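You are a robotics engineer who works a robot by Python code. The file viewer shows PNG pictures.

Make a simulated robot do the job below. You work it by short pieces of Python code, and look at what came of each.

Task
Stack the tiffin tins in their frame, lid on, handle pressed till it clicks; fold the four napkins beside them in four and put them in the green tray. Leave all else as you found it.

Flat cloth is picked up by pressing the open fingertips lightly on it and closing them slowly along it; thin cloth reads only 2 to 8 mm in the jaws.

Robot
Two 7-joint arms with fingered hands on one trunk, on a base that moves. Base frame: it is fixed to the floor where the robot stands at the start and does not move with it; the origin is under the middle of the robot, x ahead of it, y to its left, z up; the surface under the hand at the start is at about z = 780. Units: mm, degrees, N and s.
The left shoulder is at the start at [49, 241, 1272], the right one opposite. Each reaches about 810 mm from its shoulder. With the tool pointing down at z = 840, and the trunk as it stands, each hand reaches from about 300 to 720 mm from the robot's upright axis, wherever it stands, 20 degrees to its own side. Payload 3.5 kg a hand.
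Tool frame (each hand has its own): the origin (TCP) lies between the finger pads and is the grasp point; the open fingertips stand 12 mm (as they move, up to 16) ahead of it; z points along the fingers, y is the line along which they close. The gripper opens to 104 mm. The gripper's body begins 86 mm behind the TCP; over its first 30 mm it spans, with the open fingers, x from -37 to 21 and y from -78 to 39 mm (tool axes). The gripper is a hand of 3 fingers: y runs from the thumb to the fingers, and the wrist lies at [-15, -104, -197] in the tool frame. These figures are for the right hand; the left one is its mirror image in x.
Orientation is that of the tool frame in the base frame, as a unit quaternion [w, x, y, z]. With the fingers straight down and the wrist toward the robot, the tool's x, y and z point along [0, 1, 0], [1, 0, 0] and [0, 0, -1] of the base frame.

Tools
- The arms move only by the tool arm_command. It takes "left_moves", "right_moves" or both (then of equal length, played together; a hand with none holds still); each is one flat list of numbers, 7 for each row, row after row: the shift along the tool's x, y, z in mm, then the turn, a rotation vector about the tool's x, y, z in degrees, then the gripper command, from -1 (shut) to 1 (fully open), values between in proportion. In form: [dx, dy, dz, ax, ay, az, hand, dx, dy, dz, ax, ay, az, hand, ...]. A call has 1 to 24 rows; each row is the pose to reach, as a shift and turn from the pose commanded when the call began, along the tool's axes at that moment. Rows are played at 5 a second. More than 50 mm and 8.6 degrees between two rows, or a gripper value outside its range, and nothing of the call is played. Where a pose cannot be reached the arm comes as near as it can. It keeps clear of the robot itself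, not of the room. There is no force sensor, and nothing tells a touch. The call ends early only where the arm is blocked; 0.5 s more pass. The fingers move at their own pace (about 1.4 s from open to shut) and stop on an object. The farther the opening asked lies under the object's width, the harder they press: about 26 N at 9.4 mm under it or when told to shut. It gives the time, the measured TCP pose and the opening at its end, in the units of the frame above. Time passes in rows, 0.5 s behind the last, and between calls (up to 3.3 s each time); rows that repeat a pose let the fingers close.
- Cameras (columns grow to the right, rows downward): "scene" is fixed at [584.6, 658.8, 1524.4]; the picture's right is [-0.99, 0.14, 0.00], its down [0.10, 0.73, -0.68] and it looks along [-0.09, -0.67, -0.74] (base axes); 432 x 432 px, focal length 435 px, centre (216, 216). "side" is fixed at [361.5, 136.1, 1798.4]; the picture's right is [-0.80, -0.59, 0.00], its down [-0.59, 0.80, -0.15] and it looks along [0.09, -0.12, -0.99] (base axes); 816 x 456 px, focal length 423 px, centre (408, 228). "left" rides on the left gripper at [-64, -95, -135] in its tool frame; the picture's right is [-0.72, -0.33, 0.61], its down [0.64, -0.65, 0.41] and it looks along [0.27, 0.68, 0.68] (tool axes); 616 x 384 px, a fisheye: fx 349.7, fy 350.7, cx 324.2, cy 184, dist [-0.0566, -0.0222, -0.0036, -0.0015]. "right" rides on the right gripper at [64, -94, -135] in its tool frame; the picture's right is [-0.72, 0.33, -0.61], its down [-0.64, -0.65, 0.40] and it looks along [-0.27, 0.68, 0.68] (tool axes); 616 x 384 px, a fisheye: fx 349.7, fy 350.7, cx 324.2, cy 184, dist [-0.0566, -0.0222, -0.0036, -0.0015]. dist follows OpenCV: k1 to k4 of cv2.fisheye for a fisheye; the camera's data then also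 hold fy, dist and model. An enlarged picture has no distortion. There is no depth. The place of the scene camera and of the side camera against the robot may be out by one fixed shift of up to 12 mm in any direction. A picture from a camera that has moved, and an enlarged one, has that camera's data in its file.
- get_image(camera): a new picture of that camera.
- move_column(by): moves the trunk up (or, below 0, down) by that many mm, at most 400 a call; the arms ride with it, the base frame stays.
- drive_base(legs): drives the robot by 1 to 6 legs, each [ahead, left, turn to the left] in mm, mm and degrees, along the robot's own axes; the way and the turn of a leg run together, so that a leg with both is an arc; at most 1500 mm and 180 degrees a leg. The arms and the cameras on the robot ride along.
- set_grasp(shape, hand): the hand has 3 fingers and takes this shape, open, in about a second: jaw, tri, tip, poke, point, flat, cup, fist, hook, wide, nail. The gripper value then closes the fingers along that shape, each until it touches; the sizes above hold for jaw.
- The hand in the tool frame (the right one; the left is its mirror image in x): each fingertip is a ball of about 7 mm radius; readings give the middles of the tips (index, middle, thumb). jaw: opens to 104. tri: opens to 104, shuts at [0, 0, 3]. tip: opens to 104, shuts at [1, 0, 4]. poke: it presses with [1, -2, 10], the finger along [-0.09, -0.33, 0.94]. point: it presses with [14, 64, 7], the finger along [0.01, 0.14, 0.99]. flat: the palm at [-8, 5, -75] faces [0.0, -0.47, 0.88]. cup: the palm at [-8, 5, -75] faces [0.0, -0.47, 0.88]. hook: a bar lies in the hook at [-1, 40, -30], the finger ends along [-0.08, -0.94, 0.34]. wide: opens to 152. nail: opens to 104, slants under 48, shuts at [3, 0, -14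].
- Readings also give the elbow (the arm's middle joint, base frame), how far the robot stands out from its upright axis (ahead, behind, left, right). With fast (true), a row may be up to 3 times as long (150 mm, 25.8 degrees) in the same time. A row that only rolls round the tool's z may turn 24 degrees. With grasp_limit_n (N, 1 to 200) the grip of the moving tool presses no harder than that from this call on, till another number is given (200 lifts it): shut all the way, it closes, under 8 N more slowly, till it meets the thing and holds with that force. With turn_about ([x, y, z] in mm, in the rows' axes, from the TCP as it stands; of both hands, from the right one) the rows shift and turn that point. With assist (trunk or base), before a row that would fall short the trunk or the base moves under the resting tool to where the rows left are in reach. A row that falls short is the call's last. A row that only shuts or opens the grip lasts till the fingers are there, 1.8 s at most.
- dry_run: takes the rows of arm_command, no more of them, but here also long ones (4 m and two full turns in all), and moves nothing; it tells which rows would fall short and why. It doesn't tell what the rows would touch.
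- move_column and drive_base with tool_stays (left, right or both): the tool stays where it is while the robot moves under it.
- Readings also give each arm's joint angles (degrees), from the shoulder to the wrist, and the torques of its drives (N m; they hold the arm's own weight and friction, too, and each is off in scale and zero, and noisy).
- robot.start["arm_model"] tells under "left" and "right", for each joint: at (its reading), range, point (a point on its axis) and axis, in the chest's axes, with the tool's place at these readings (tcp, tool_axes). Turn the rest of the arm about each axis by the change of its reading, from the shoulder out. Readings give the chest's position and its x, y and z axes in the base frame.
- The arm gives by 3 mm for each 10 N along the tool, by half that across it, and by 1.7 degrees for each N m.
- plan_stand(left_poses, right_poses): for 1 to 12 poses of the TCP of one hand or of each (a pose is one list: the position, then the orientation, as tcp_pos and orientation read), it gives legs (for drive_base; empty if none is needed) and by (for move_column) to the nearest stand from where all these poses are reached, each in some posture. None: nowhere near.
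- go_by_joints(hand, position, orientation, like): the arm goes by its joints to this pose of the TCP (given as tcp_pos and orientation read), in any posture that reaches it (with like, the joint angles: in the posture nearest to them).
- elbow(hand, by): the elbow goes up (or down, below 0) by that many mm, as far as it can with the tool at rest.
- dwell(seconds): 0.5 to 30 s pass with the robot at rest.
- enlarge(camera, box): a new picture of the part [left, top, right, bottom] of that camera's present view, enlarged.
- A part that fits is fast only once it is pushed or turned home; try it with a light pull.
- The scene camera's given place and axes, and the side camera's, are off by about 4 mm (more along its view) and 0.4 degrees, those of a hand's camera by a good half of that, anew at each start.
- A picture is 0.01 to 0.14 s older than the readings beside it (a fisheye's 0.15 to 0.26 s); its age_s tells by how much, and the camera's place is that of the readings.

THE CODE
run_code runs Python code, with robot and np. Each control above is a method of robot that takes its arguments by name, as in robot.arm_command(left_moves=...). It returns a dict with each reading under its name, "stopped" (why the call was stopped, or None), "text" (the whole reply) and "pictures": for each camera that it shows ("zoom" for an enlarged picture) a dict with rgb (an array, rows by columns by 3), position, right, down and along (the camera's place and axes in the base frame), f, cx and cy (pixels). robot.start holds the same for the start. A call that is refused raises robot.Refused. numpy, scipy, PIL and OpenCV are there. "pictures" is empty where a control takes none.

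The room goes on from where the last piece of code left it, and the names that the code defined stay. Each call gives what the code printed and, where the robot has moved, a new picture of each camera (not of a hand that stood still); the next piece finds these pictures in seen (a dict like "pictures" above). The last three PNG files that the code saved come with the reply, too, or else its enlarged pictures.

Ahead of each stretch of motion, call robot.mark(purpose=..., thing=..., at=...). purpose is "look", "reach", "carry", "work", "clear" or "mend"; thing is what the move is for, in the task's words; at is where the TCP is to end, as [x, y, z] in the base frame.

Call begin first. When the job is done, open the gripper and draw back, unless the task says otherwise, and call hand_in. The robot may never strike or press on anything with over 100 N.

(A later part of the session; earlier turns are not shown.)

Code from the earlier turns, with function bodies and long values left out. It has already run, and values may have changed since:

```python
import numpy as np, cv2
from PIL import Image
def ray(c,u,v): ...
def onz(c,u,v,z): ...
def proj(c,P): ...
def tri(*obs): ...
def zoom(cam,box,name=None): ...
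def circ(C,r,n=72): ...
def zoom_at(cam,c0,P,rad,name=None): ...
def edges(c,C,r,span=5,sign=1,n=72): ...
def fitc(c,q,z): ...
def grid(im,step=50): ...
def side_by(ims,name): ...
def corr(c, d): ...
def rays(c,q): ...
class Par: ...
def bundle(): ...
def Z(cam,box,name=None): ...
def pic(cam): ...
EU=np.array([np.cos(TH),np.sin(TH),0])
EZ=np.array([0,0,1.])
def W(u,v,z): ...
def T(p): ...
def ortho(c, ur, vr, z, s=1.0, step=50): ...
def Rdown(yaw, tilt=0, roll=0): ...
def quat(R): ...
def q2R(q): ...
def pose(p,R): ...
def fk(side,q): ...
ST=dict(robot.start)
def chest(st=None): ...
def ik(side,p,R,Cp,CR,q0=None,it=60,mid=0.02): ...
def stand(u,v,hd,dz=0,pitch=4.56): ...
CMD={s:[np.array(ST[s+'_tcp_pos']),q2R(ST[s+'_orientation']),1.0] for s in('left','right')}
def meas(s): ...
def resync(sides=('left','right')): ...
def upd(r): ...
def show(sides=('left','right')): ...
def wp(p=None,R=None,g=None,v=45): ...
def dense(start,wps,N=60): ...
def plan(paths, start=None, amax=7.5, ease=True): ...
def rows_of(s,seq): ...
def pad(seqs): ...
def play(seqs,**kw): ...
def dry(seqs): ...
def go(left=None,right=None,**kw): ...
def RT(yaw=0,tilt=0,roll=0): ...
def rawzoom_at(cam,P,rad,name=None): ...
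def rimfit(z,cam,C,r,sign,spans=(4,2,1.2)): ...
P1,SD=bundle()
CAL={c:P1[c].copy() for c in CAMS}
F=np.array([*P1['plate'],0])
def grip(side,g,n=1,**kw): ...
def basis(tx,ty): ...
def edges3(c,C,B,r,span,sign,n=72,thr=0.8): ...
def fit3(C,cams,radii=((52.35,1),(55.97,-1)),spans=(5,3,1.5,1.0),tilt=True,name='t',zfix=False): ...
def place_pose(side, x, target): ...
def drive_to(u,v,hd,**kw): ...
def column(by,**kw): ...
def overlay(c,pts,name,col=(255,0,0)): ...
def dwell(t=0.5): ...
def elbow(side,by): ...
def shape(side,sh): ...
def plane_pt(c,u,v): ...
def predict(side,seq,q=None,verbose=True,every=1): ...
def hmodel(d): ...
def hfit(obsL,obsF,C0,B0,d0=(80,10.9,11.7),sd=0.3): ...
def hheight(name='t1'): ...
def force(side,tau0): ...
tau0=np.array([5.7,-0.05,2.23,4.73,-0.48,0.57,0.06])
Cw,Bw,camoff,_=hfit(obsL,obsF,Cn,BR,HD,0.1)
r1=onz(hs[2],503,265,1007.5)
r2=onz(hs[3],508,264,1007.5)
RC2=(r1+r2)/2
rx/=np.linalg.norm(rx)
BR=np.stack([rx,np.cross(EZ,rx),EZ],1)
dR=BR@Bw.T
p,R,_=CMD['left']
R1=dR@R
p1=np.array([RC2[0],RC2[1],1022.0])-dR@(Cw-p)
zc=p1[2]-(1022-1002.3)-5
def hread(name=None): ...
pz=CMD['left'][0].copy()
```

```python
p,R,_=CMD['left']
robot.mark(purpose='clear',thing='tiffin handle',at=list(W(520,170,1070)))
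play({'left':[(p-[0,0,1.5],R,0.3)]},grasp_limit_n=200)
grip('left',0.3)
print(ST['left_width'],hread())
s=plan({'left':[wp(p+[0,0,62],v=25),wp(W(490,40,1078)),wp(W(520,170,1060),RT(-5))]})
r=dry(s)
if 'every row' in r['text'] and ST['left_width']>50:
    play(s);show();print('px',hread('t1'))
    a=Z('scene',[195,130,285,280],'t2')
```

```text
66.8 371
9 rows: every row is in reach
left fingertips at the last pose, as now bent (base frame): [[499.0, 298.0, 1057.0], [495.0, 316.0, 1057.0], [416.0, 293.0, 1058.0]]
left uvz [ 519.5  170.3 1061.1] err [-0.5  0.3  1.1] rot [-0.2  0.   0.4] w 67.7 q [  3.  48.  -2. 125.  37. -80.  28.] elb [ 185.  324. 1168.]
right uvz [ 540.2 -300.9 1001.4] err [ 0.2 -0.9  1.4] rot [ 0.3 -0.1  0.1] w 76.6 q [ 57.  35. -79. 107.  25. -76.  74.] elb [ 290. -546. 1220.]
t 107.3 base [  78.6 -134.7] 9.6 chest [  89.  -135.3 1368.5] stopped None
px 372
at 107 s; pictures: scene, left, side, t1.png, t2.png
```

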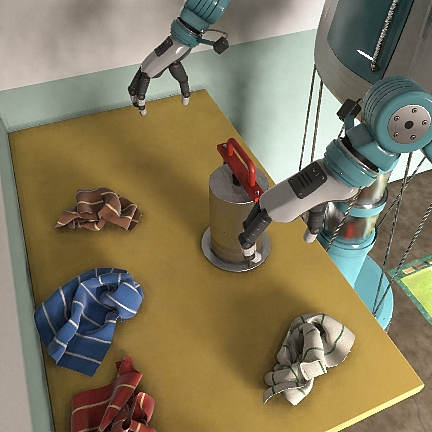

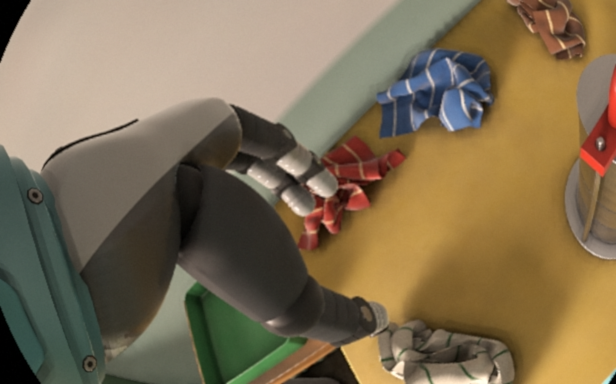

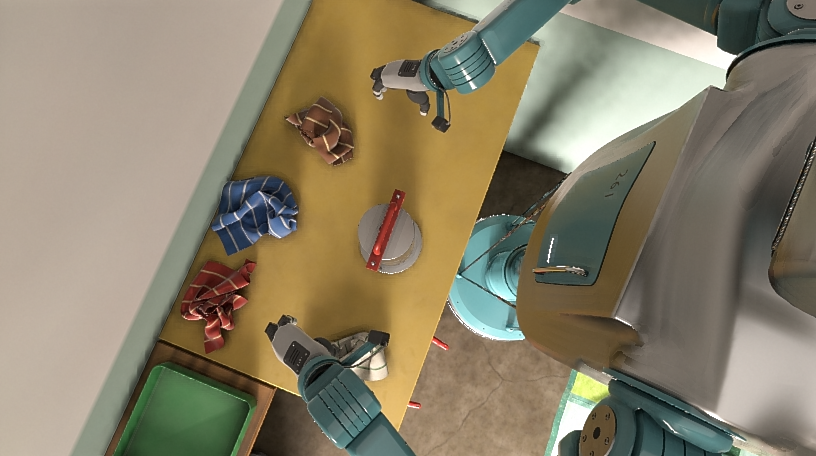

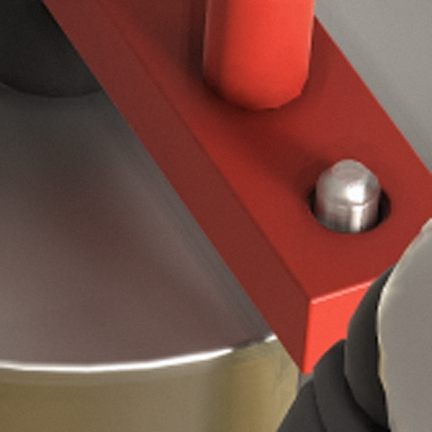

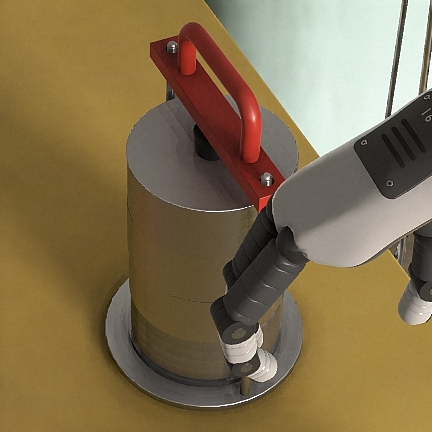

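```python
def look(P,rad,cams=('side','scene','left','right'),name='t',show_=True):
    out={}
    for cam in cams:
        c0=robot.get_image(camera=cam)['pictures'][cam];cc=corr(c0,CAL[cam]);P=np.array(P,float)
        d=P-cc['position']
        if d@cc['along']<0.2*np.linalg.norm(d): continue
        e1=np.cross(d,EZ+0.01*EU);e1/=np.linalg.norm(e1);e2=np.cross(d,e1);e2/=np.linalg.norm(e2)
        a=np.linspace(0,6.283,17);q=proj(cc,P+rad*(np.outer(np.cos(a),e1)+np.outer(np.sin(a),e2)))
        H,Wd=c0['rgb'].shape[:2];lo=np.maximum(q.min(0),0);hi=np.minimum(q.max(0),[Wd,H])
        if (hi-lo).min()<12: continue
        out[cam]=corr(zoom(cam,[lo[0],lo[1],hi[0],hi[1]]),CAL[cam])
    if show_:
        ks=list(out);print('views',ks)
        f=[k for k in ks if k in('side','scene')];h=[k for k in ks if k in('left','right')]
        if f: side_by([out[k]['rgb'] for k in f],name+'_f')
        if h: side_by([out[k]['rgb'] for k in h],name+'_h')
    return out
V=look(W(735,-255,800),115)
```

```text
views ['side', 'scene', 'left', 'right']
at 107 s; pictures: t_f.png, t_h.png
```

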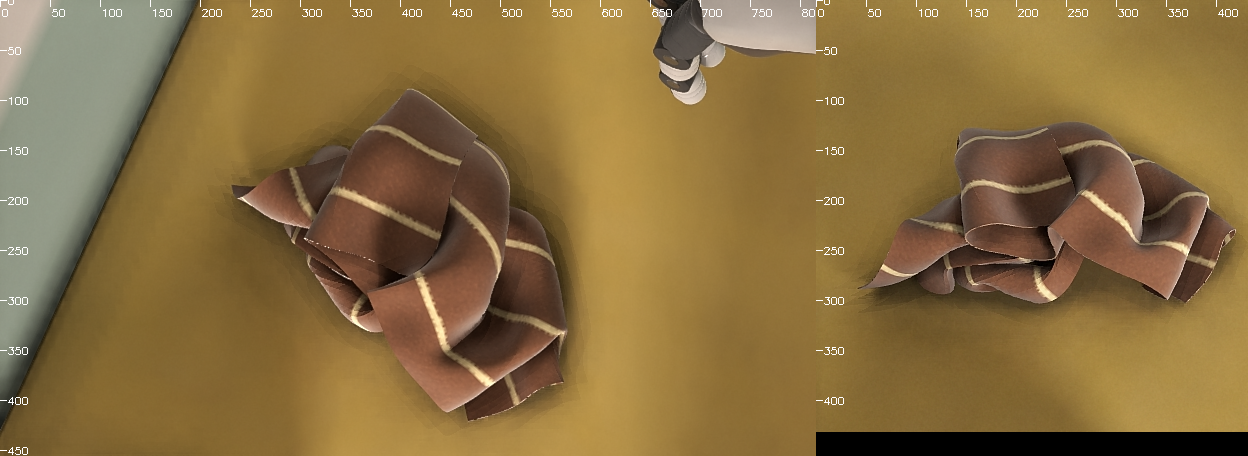

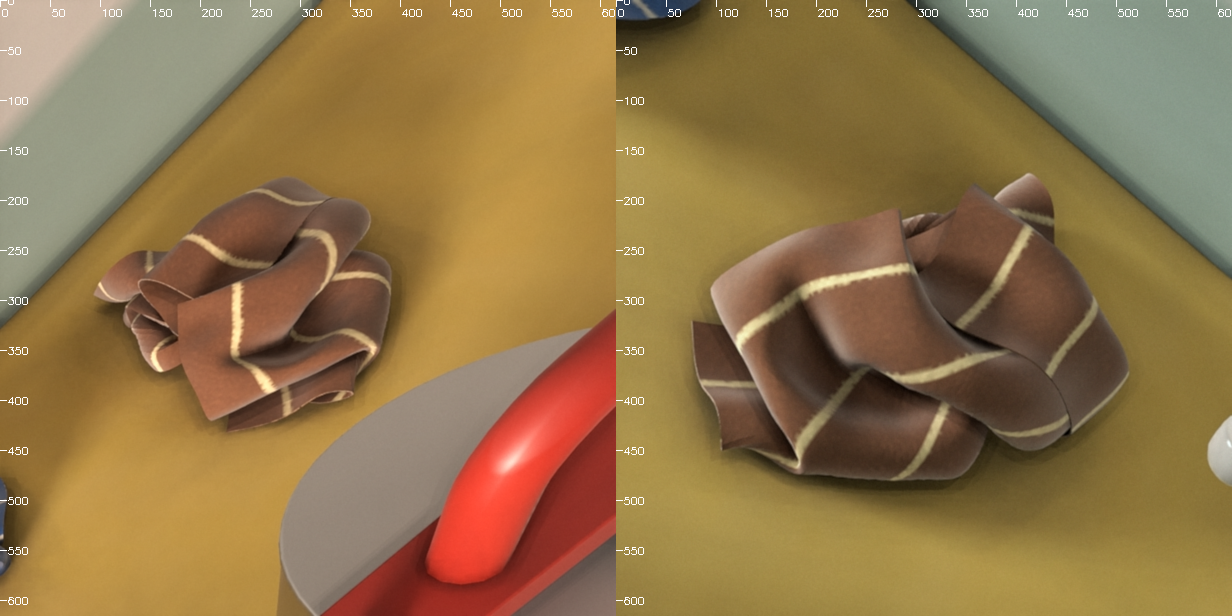

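```python
Vbr=V
for n,o in dict(A=((447,412),(353,298),(209,419),(95,287)),B=((468,421),(369,302),(227,432),(77,321))).items():
    p,e=tri(*[(V[c],*uv) for c,uv in zip(('side','scene','left','right'),o)]);print(n,T(p),e)
print('C',T(tri((V['side'],233,187),(V['scene'],42,289))[0]))
Vbl=look(W(800,0,800),130,cams=('side','scene','left'),name='bl',show_=False)
Vre=look(W(805,220,800),135,cams=('side','scene','left'),name='re',show_=False)
Vwh=look(W(470,235,800),125,cams=('side','scene','left'),name='wh',show_=False)
for n,v in(('bl',Vbl),('re',Vre),('wh',Vwh)): side_by([c['rgb'] for c in v.values()],n)
```

```text
A [ 685.2 -175.4  794.8] [1.1 0.3 0.4 0.6]
B [ 676.5 -177.6  784.5] [0.6 0.7 0.3 0.8]
C [ 837.2 -249.2  790.5]
at 107 s; pictures: bl.png, re.png, wh.png
```

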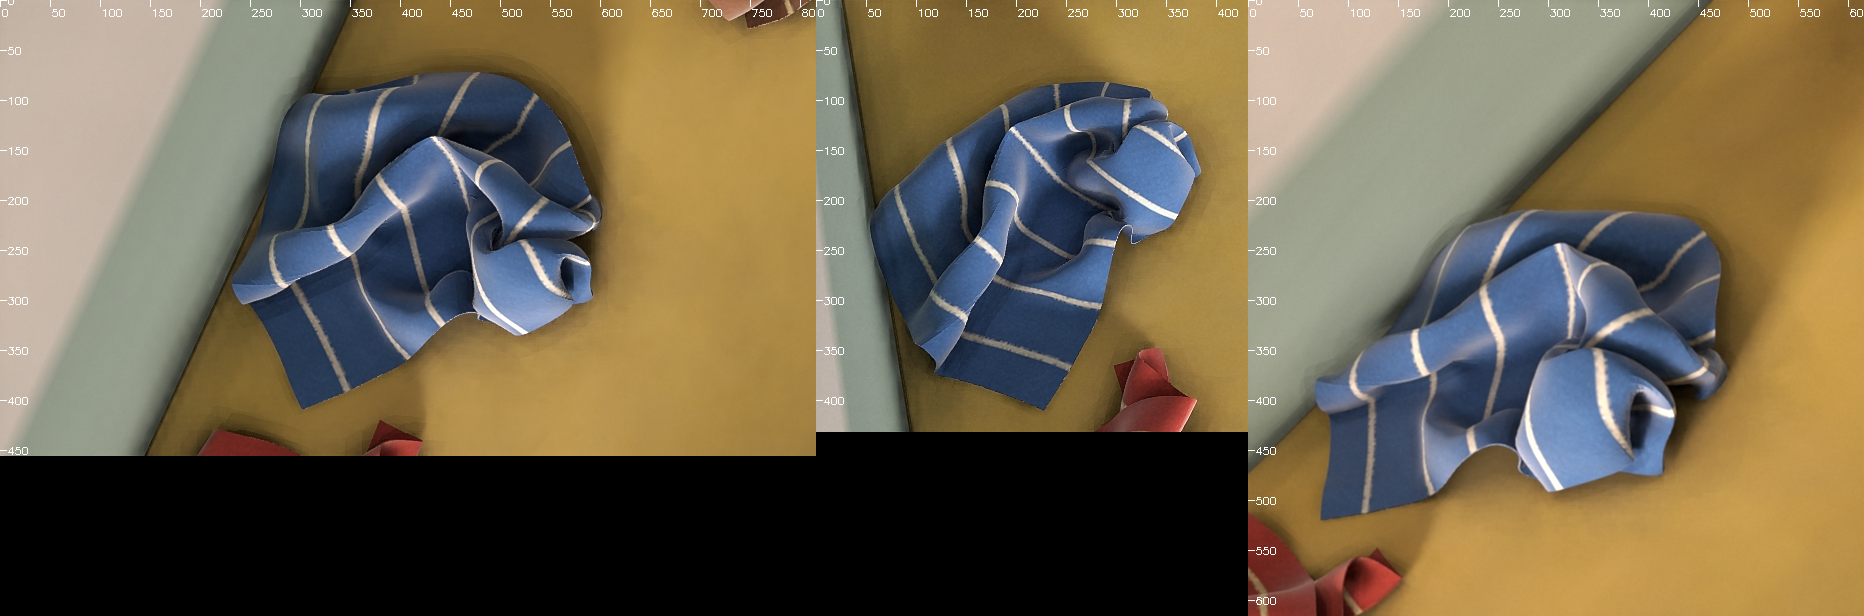

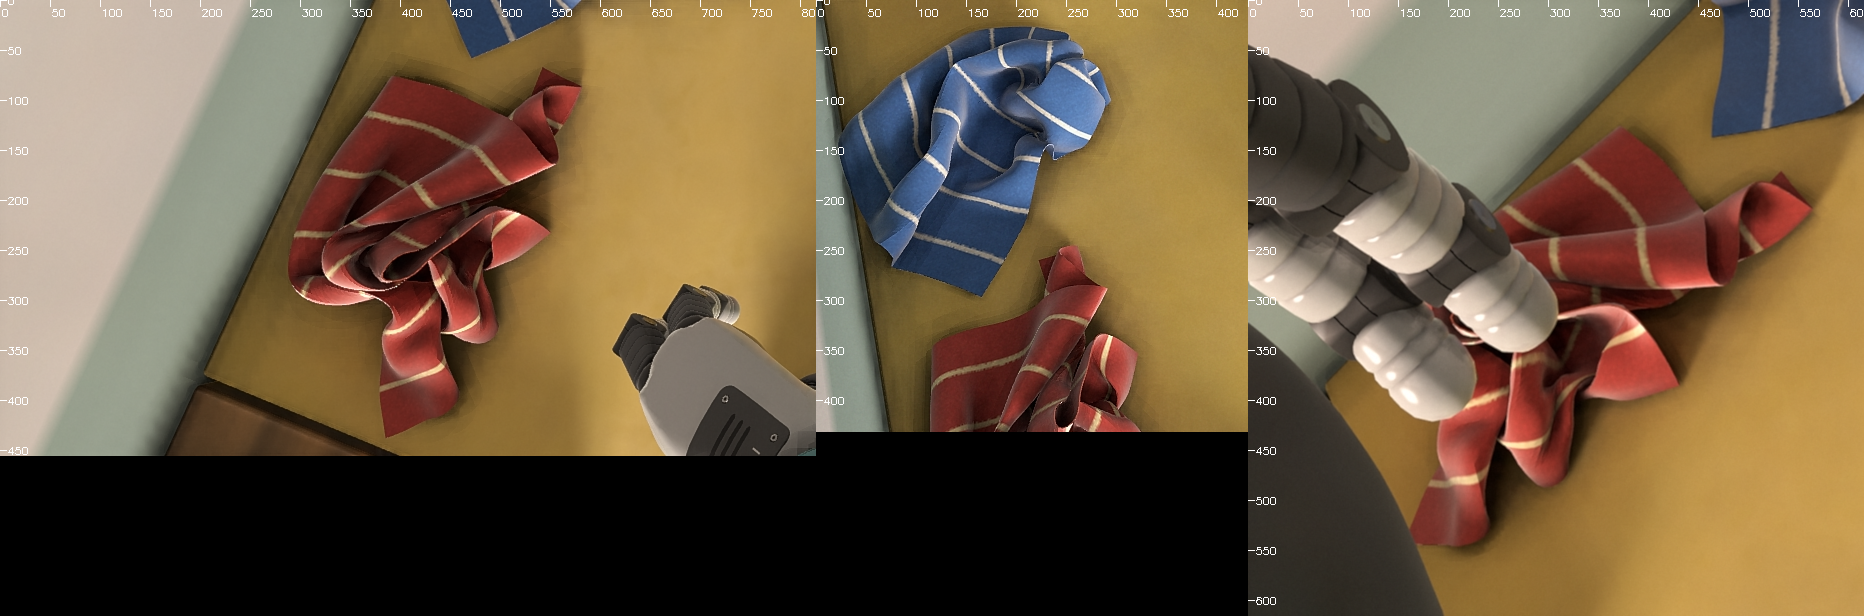

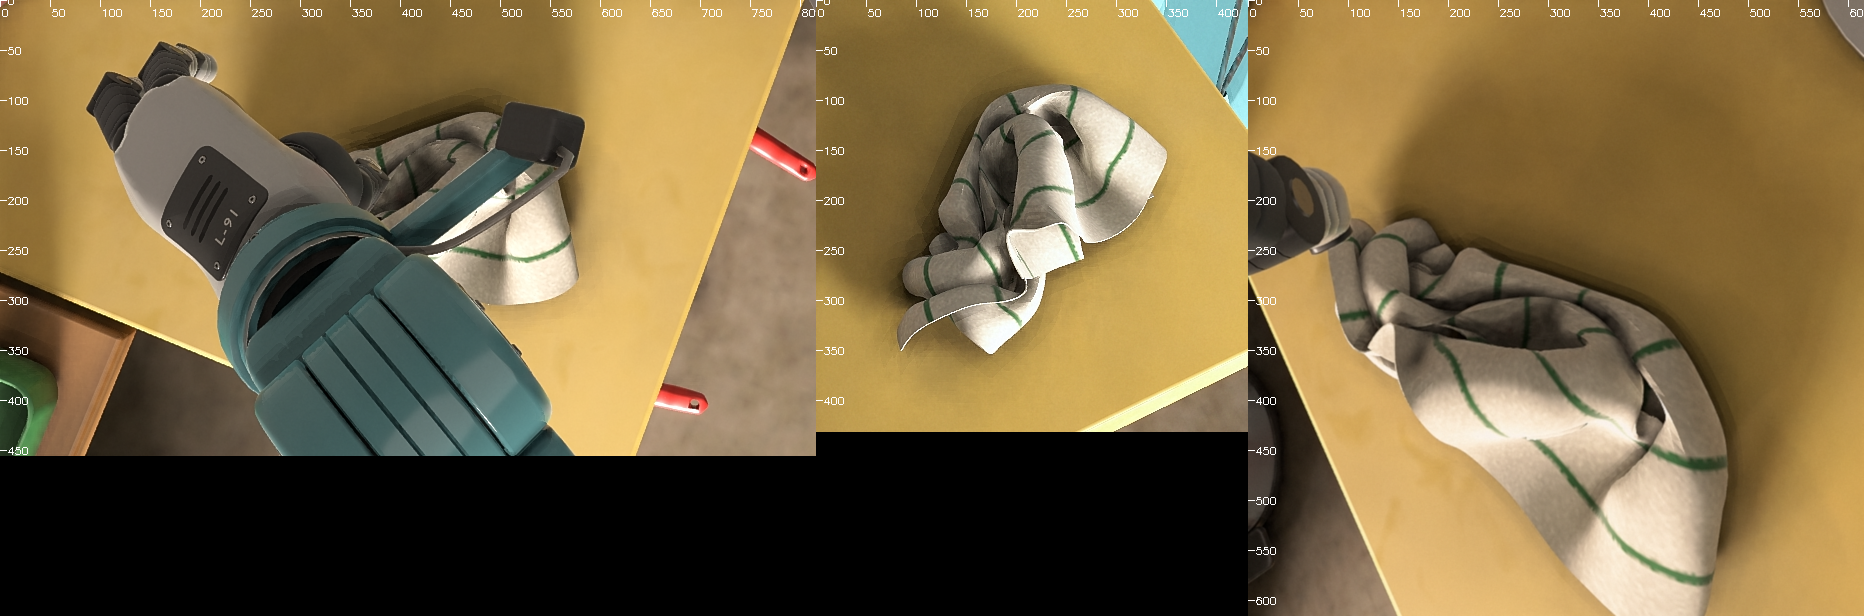

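```python
def t4(V,**o):
    p,e=tri(*[(V[c],*uv) for c,uv in o.items()]);return T(p),e
print('fold',t4(Vbr,side=(370,293),scene=(238,257),left=(178,303),right=(281,210)))
print('e2',t4(Vbr,side=(565,332),scene=(392,197),left=(378,349),right=(184,470)))
print('e3',t4(Vbr,side=(563,380),scene=(419,231),left=(354,393),right=(106,449)))
print('s1',t4(Vbr,side=(490,384),scene=(371,252),left=(274,390),right=(122,343)))
print('sB',t4(Vbr,side=(516,404),scene=(400,267),left=(287,416),right=(84,383)))
print('top',t4(Vbr,side=(418,275),scene=(268,192),left=(237,283),right=(298,268)))
print('sC',t4(Vbr,side=(292,168),scene=(90,220)),t4(Vbr,side=(310,215),scene=(150,232)))
sdn=corr(seen['side'],CAL['side']) if 'side' in seen else pic('side')
print('sacks',[T(onz(sdn,*uv,z)).round() for uv in((572,372),(550,445),(765,365)) for z in(0,150)])
V=look(W(810,-250,795),50,cams=('side','scene','left','right'))
```

```text
fold (array([ 736.3, -208.4,  828.6]), array([4. , 9.5, 6.4, 2.8]))
e2 (array([ 645. , -237.2,  794.9]), array([0.1, 1.5, 0.8, 1.1]))
e3 (array([ 637.7, -213.5,  789.4]), array([1.2, 0.4, 0.2, 1.2]))
s1 (array([ 667.5, -195.9,  802.1]), array([1. , 1. , 2.1, 1.2]))
sB (array([ 655.3, -193.5,  787.7]), array([1.3, 0.4, 0.2, 0.8]))
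top (array([ 711.9, -225.4,  839. ]), array([1. , 0.8, 0.5, 0.5]))
sC (array([ 802.1, -261.9,  817.6]), array([1.1, 1.1])) (array([ 777.3, -238.5,  823.3]), array([3.1, 3.1]))
sacks [array([-348.,  111.,    0.]), array([-286.,  105.,  150.]), array([-352.,  410.,    0.]), array([-290.,  379.,  150.]), array([-1075.,  -199.,     0.]), array([-952., -180.,  150.])]
views ['side', 'scene', 'left', 'right']
at 107 s; pictures: t_f.png, t_h.png
```

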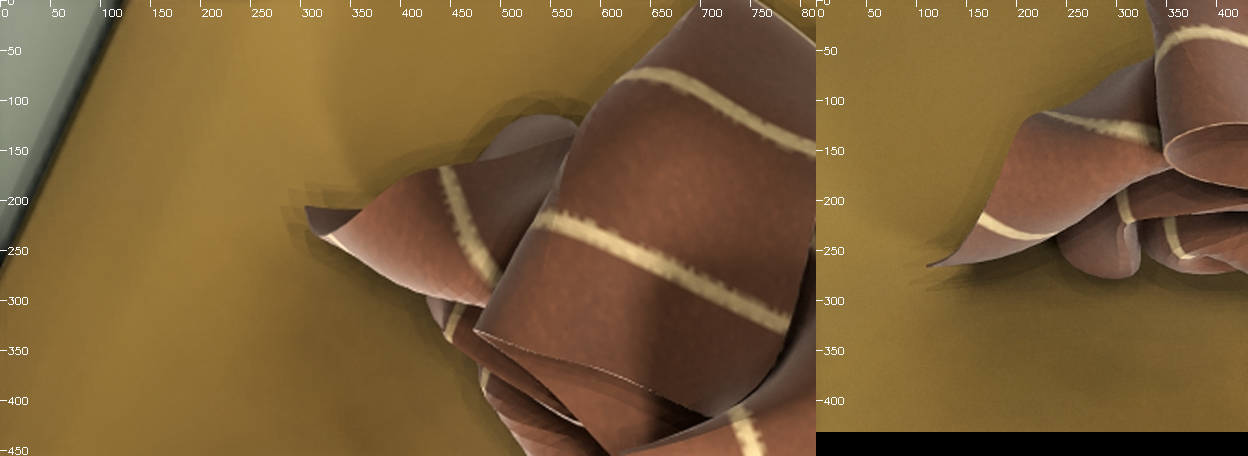

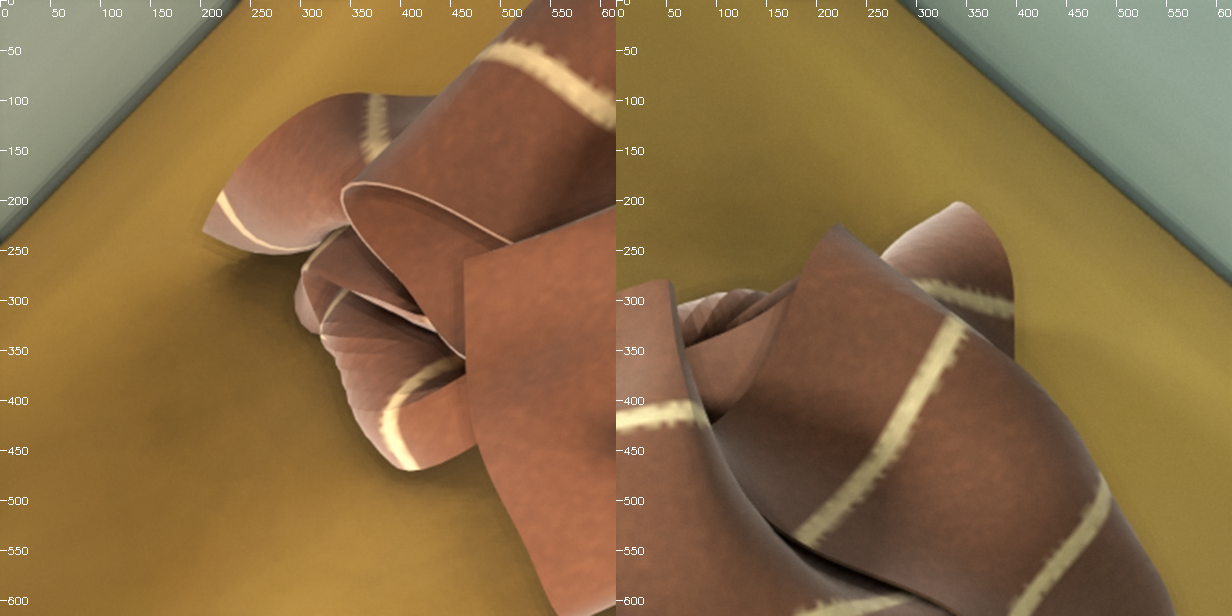

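```python
V=look(W(725,-315,805),50,cams=('side','scene','left','right'))
s1=Z('side',[520,340,816,456]);s2=Z('scene',[360,220,432,330])
side_by([s1['rgb'],s2['rgb']],'sk')
```

```text
views ['side', 'scene', 'left', 'right']
at 107 s; pictures: t_f.png, t_h.png, sk.png
```

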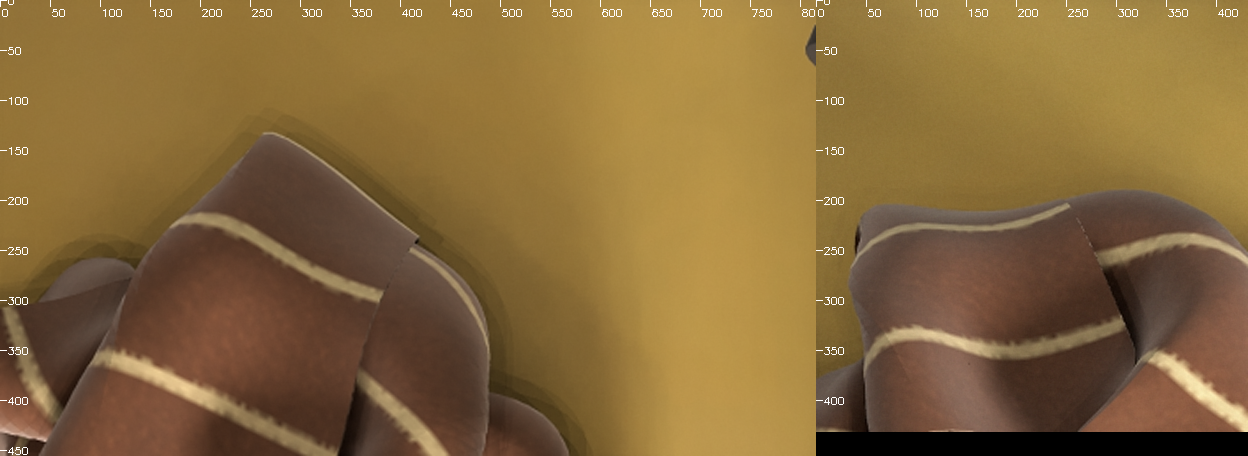

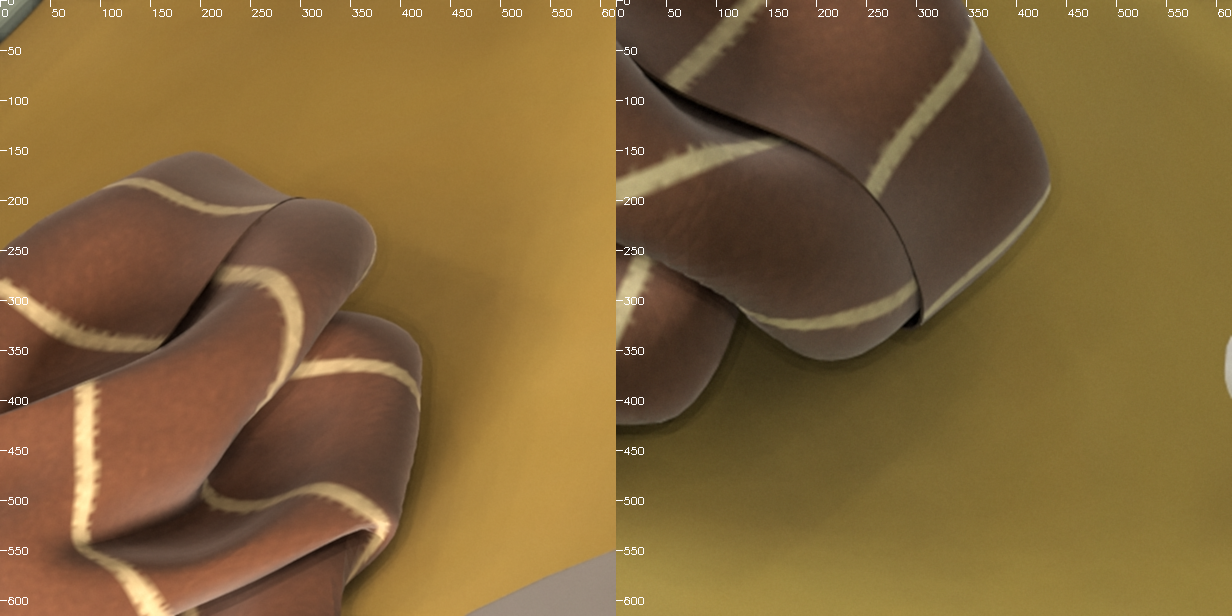

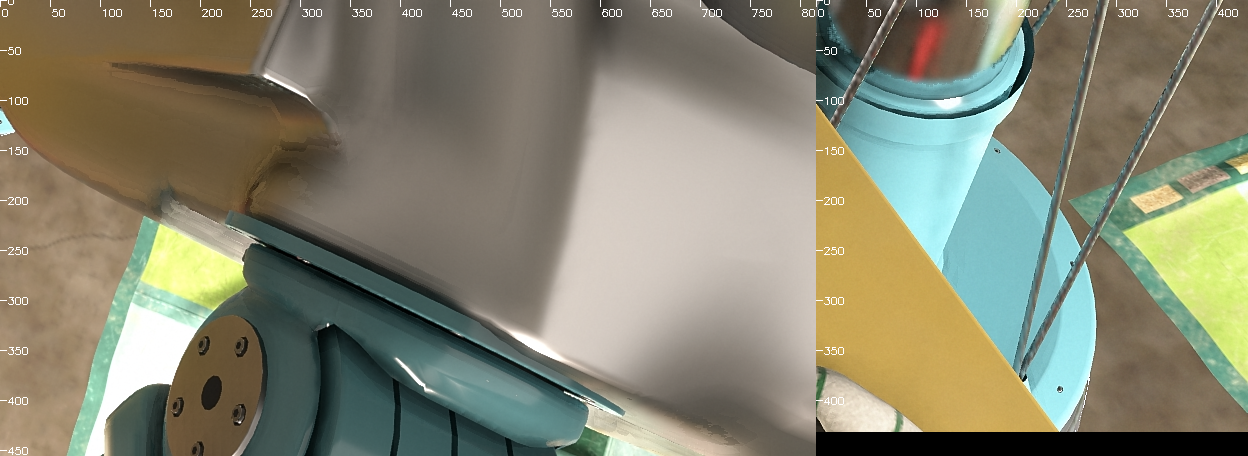

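```python
robot.mark(purpose='reach',thing='brown napkin',at=list(W(820,-252,860)))
elbow('right',-110)
column(-110)
column(-150,tool_stays='both')
shape('right','jaw')
show();print(ST['stands out'],ST['chest axes'],ST['trunk travel left (down, up)'])
def gw(w): return float(np.clip(w/52-1,-1,1))
RC_=RT(5,14)
s=plan({'right':[wp(W(720,-270,895),RT(3,10),g=gw(60)),wp(W(822,-251,850),RC_,g=gw(42)),wp(W(826,-251,800),v=15)]})
predict('right',s['right'],every=3);dry(s);
```

```text
left uvz [519.5 169.7 951.4] err [-0.2 -0.  -0.7] rot [-0.1  0.1 -0. ] w 67.7 q [ 13.  60.  12. 140.  55. -93.  37.] elb [ 241.  358. 1006.]
right uvz [ 540.  -300.4  891.2] err [-0.2  0.1 -0.5] rot [0. 0. 0.] w 103.0 q [  33.    6.  -26.  126.   -1. -112.   26.] elb [ 278. -411.  882.]
t 113.9 base [  78.6 -134.7] 9.6 chest [ 139.3 -139.8 1152.2] stopped None
[550.0, 240.0, 580.0, 320.0] [[0.9701, 0.1688, -0.1745], [-0.1714, 0.9852, 0.0], [0.1719, 0.0299, 0.9847]] [-246.0, 508.0]
r 0 [ 567. -296.  893.] e 0.0 mg 8 elb [ 290. -414.  890.] wr [ 456. -305. 1087.] frame 183 [  36.    6.  -26.  122.    1. -107.   26.]
r 3 [ 699. -274.  895.] e 0.0 mg 25 elb [ 347. -398.  932.] wr [ 565. -295. 1073.] frame 203 [ 49.   2. -26.  92.   4. -83.  21.]
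r 6 [ 820. -251.  855.] e 0.0 mg 16 elb [ 404. -356. 1009.] wr [ 673. -279. 1021.] frame 207 [ 67.  -7. -26.  43.   5. -49.  17.]
r 9 [ 826. -251.  807.] e 0.0 mg 14 elb [ 412. -344. 1028.] wr [ 679. -279.  973.] frame 201 [ 71.  -9. -31.  25.   8. -35.  19.]
r 10 [ 826. -251.  800.] e 0.0 mg 13 elb [ 414. -339. 1035.] wr [ 679. -279.  966.] frame 199 [ 73. -10. -35.  20.  11. -31.  20.]
11 rows: every row is in reach
right fingertips at the last pose, as now bent (base frame): [[914.0, -2.0, 811.0], [922.0, -17.0, 811.0], [810.0, -46.0, 784.0]]
at 114 s; pictures: scene, right, left, side
```

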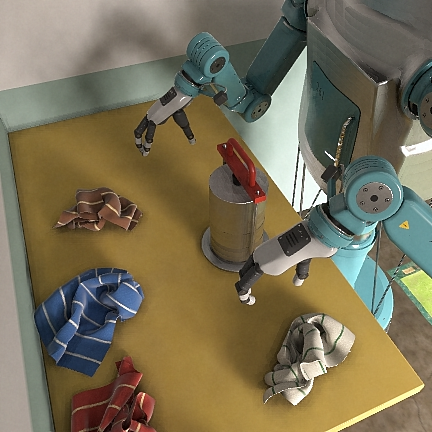

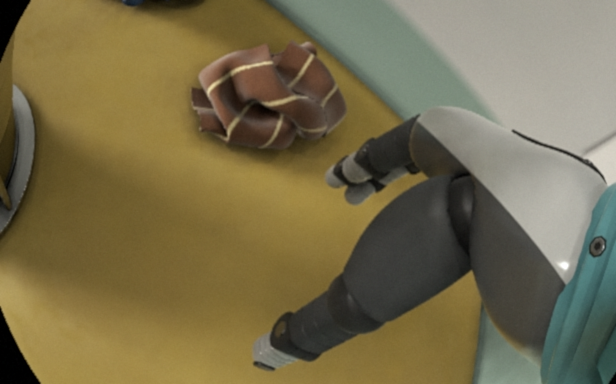

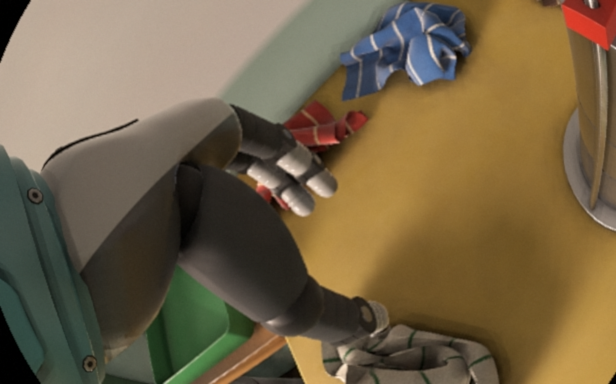

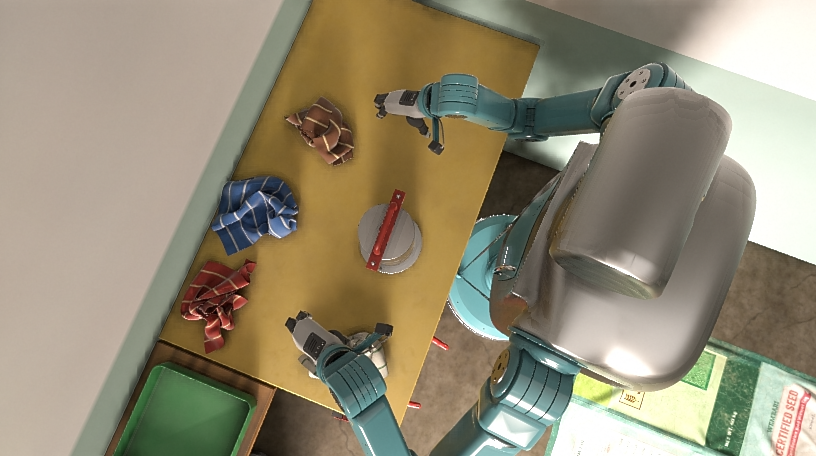

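```python
RC_=RT(5,16)
s=plan({'right':[wp(W(720,-270,895),RT(3,10),g=gw(60)),wp(W(820,-251,852),RC_,g=gw(42),v=35)]})
robot.mark(purpose='reach',thing='brown napkin corner',at=list(W(826,-251,800)))
play(s);dwell();show(['right']);print(ST['right_fingertips'])
def tips(side):
    p,R=meas(side);return T(p+np.array(ST[side+'_fingertips'])@R.T)
print(tips('right'))
V=look(W(822,-250,815),65,cams=('side','scene','right'))
```

```text
right uvz [ 820.2 -251.8  852.7] err [ 0.2 -0.8  0.7] rot [-0.1 -0.2 -0.4] w 42.9 q [ 69.  -1. -44.  46.  13. -46.  29.] elb [ 407. -383. 1011.]
t 116.7 base [  78.6 -134.7] 9.6 chest [ 139.4 -139.8 1151.8] stopped None
[[6.5, 27.9, 4.9], [-11.4, 27.9, 3.5], [-0.5, -28.9, 3.2]]
[[ 847.7 -243.   855.8]
 [ 848.8 -260.9  857.2]
 [ 793.5 -254.4  841.5]]
views ['side', 'scene', 'right']
at 117 s; pictures: scene, right, side, t_f.png, t_h.png
```

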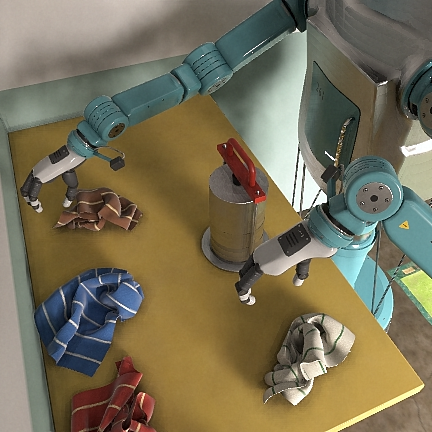

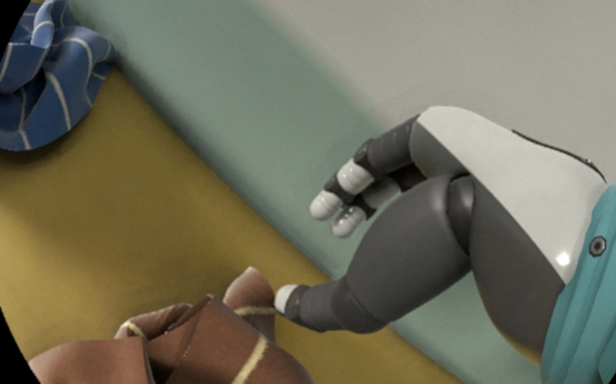

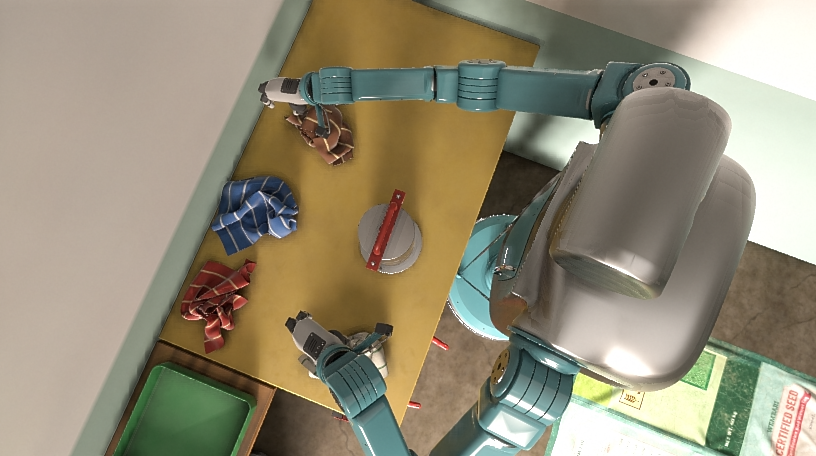

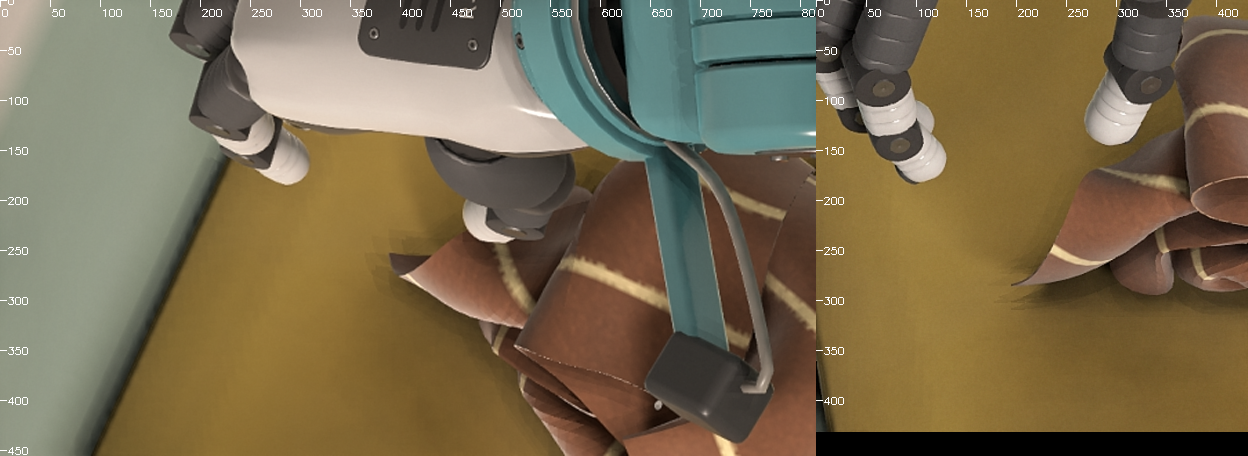

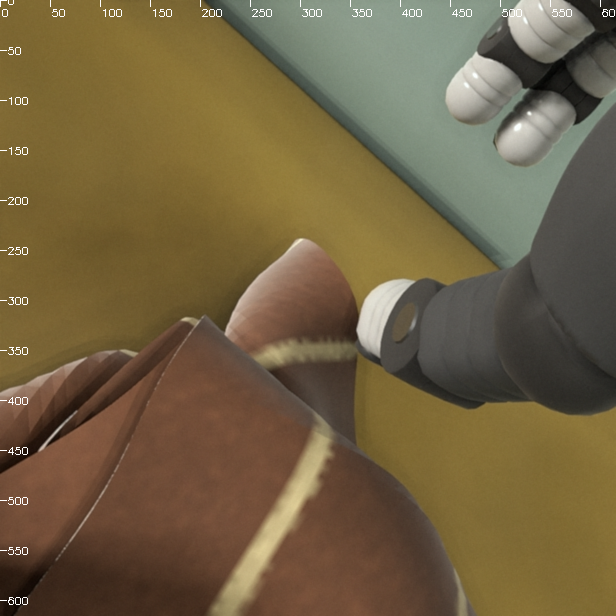

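```python
TZ=782.0
def tipsT(w): return np.array([[6,w/2+6.7,4.6],[-11,w/2+6.7,3.8],[0,-w/2-7.5,3.1]])
def zfor(R,w,clear,side='right'):
    t=tipsT(w)*([1,1,1] if side=='right' else [-1,1,1]);return TZ+clear+7-(t@R.T)[:,2].min()
def closing(side,p,R,w0,clear,n=6,shift=(0,0,0)):
    out=[]
    for i in range(1,n+1):
        w=w0*(1-i/n);pp=np.array(p,float)+np.array(shift)*i/n
        pp[2]=zfor(R,min(w0,w+8),clear,side);out.append((pp,R,gw(w)))
    return out+[out[-1]]
P=W(830,-249,zfor(RC_,42,1.5));print(T(P))
s=plan({'right':[wp(P+W(0,0,25),v=18),wp(P,v=10)]})['right']
s+=closing('right',P,RC_,42,1.5,shift=W(-5,0,0))
play({'right':s},grasp_limit_n=200);show(['right']);print(tips('right'))
V=look(W(822,-250,805),65,cams=('side','scene','right'))
```

```text
[ 830.  -249.   801.3]
right uvz [ 825.6 -249.6  796.9] err [ 0.6 -0.6  0.3] rot [-0.1 -0.1 -0.3] w 0.0 q [ 76.  -3. -72.  27.  30. -29.  41.] elb [ 417. -363. 1034.]
t 120.4 base [  78.6 -134.7] 9.6 chest [ 139.6 -139.9 1151. ] stopped None
[[ 828.7 -243.5  794.5]
 [ 831.4 -260.3  794.7]
 [ 818.5 -250.5  789.9]]
views ['side', 'scene', 'right']
at 124 s; pictures: scene, right, side, t_f.png, t_h.png
```

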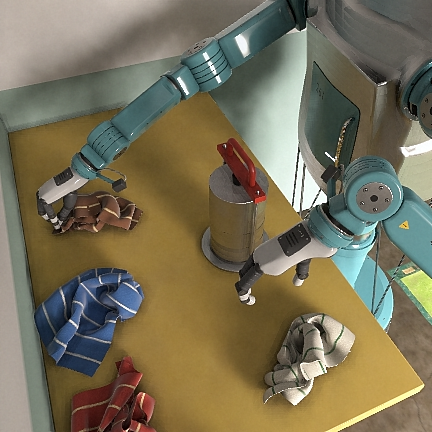

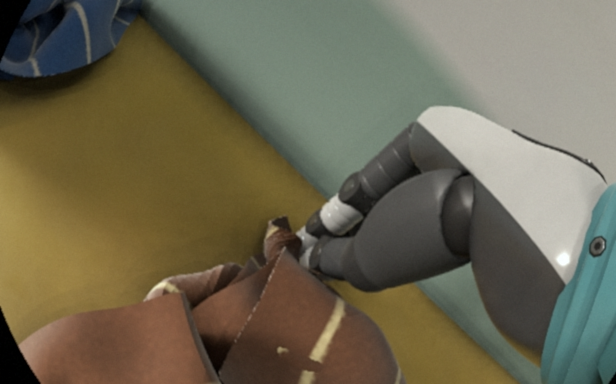

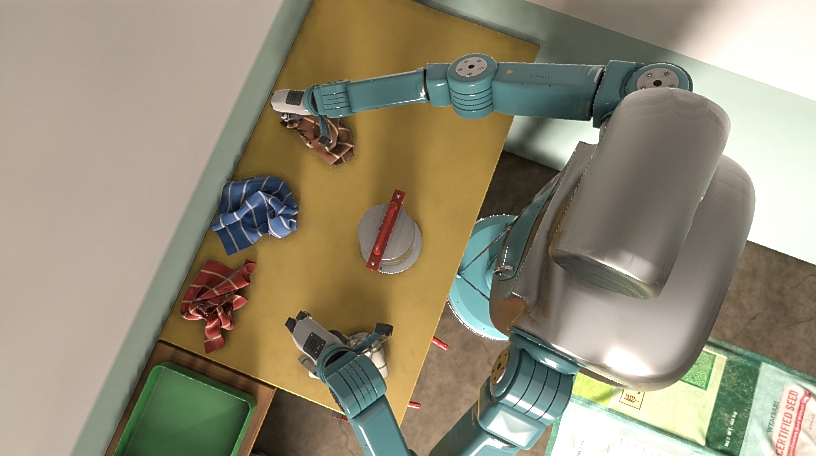

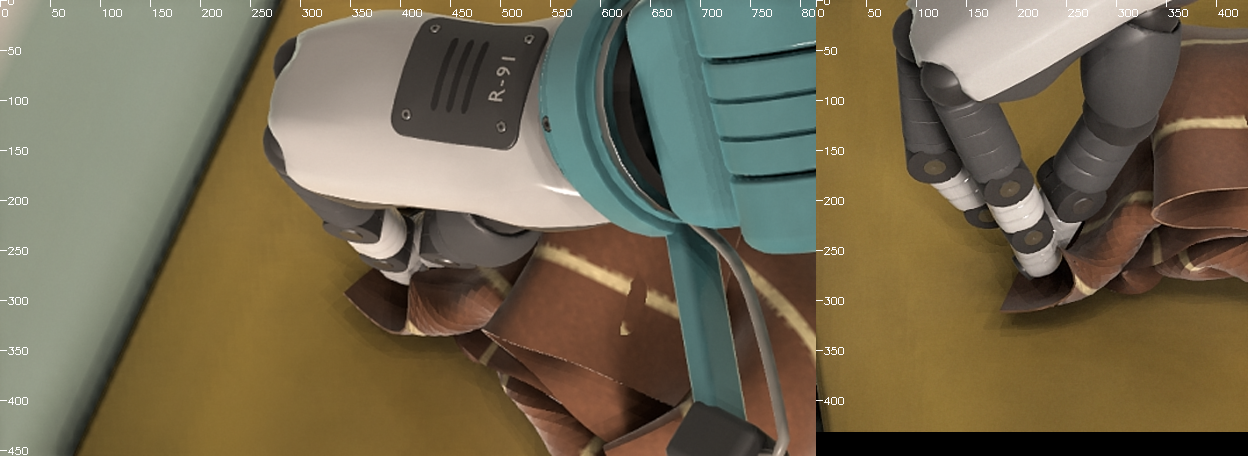

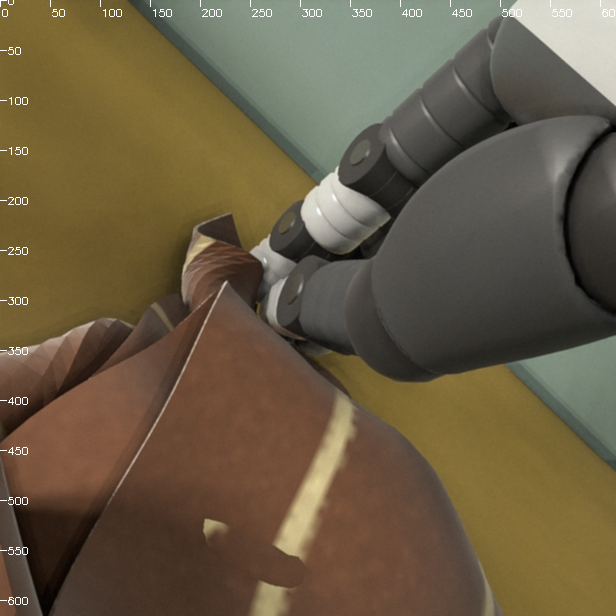

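```python
robot.mark(purpose='carry',thing='brown napkin',at=list(CMD['right'][0]+[0,0,35]))
go(right=[wp(CMD['right'][0]+W(-3,0,35),v=15)]);show(['right']);print(tips('right'))
V=look(W(822,-240,805),65,cams=('side','scene','right'))
```

```text
right uvz [ 822.3 -249.6  832. ] err [ 0.3 -0.6  0.4] rot [-0.1 -0.1 -0.2] w 0.0 q [ 77.   3. -71.  41.  28. -38.  44.] elb [ 419. -395. 1038.]
t 126.4 base [  78.6 -134.7] 9.6 chest [ 139.7 -139.9 1151. ] stopped None
[[ 828.3 -241.6  829.6]
 [ 826.3 -260.   828.9]
 [ 818.4 -249.9  828. ]]
views ['side', 'scene', 'right']
at 126 s; pictures: scene, right, side, t_f.png, t_h.png
```

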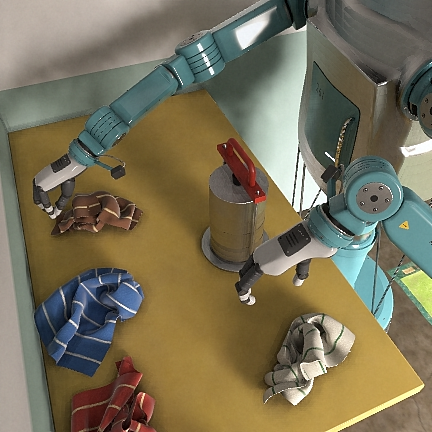

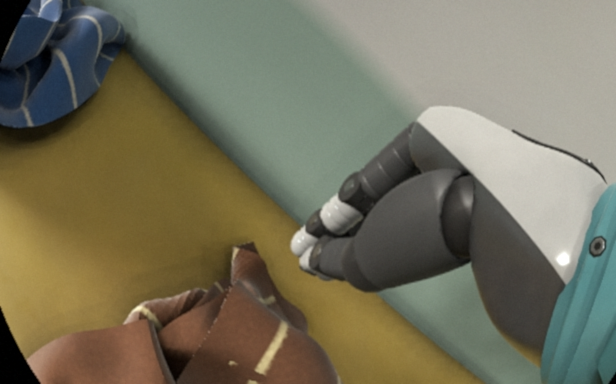

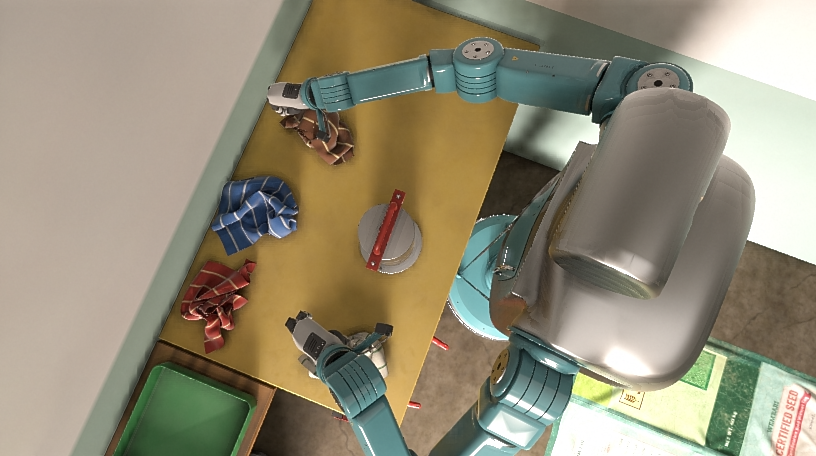

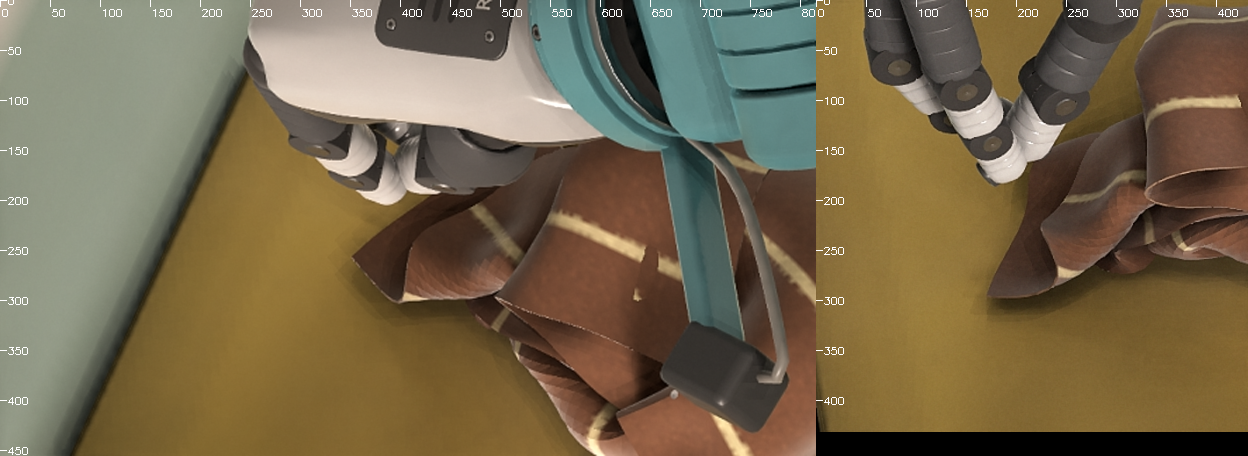

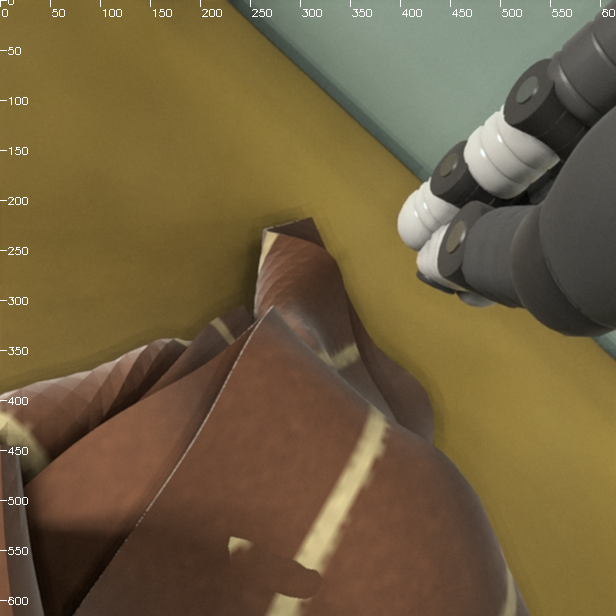

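```python
print('tip',t4(V,side=(353,258),scene=(172,295),right=(313,218)))
print('s1',t4(V,side=(400,302),scene=(240,281),right=(266,230)))
print('apex',t4(V,side=(408,247),scene=(226,230),right=(328,250)))
print('s2',t4(V,side=(474,205),scene=(252,201),right=(357,348)))
print('edge',T(onz(V['side'],430,197,784)),T(onz(V['scene'],212,200,784)),T(onz(V['scene'],214,160,784)))
print('left side',t4(V,side=(470,297),scene=(290,250)))
Image.fromarray(np.hstack([ortho(V['side'],(770,870),(-300,-200),z,5,10) for z in(785,805)])).save('o.png')
```

```text
tip (array([ 843.9, -231.6,  788. ]), array([0.2, 0.2, 0.2]))
s1 (array([ 822.2, -221.8,  795.7]), array([0.5, 0.2, 0.5]))
apex (array([ 822.1, -235.5,  805. ]), array([0.7, 0.4, 1. ]))
s2 (array([ 813.9, -257.1,  794. ]), array([0.9, 0.7, 0.5]))
edge [ 831.8 -258.5  784. ] [ 826.3 -271.9  784. ] [ 822.9 -289.7  784. ]
left side (array([ 805.6, -232.3,  791.8]), array([0.4, 0.4]))
at 126 s; pictures: o.png
```

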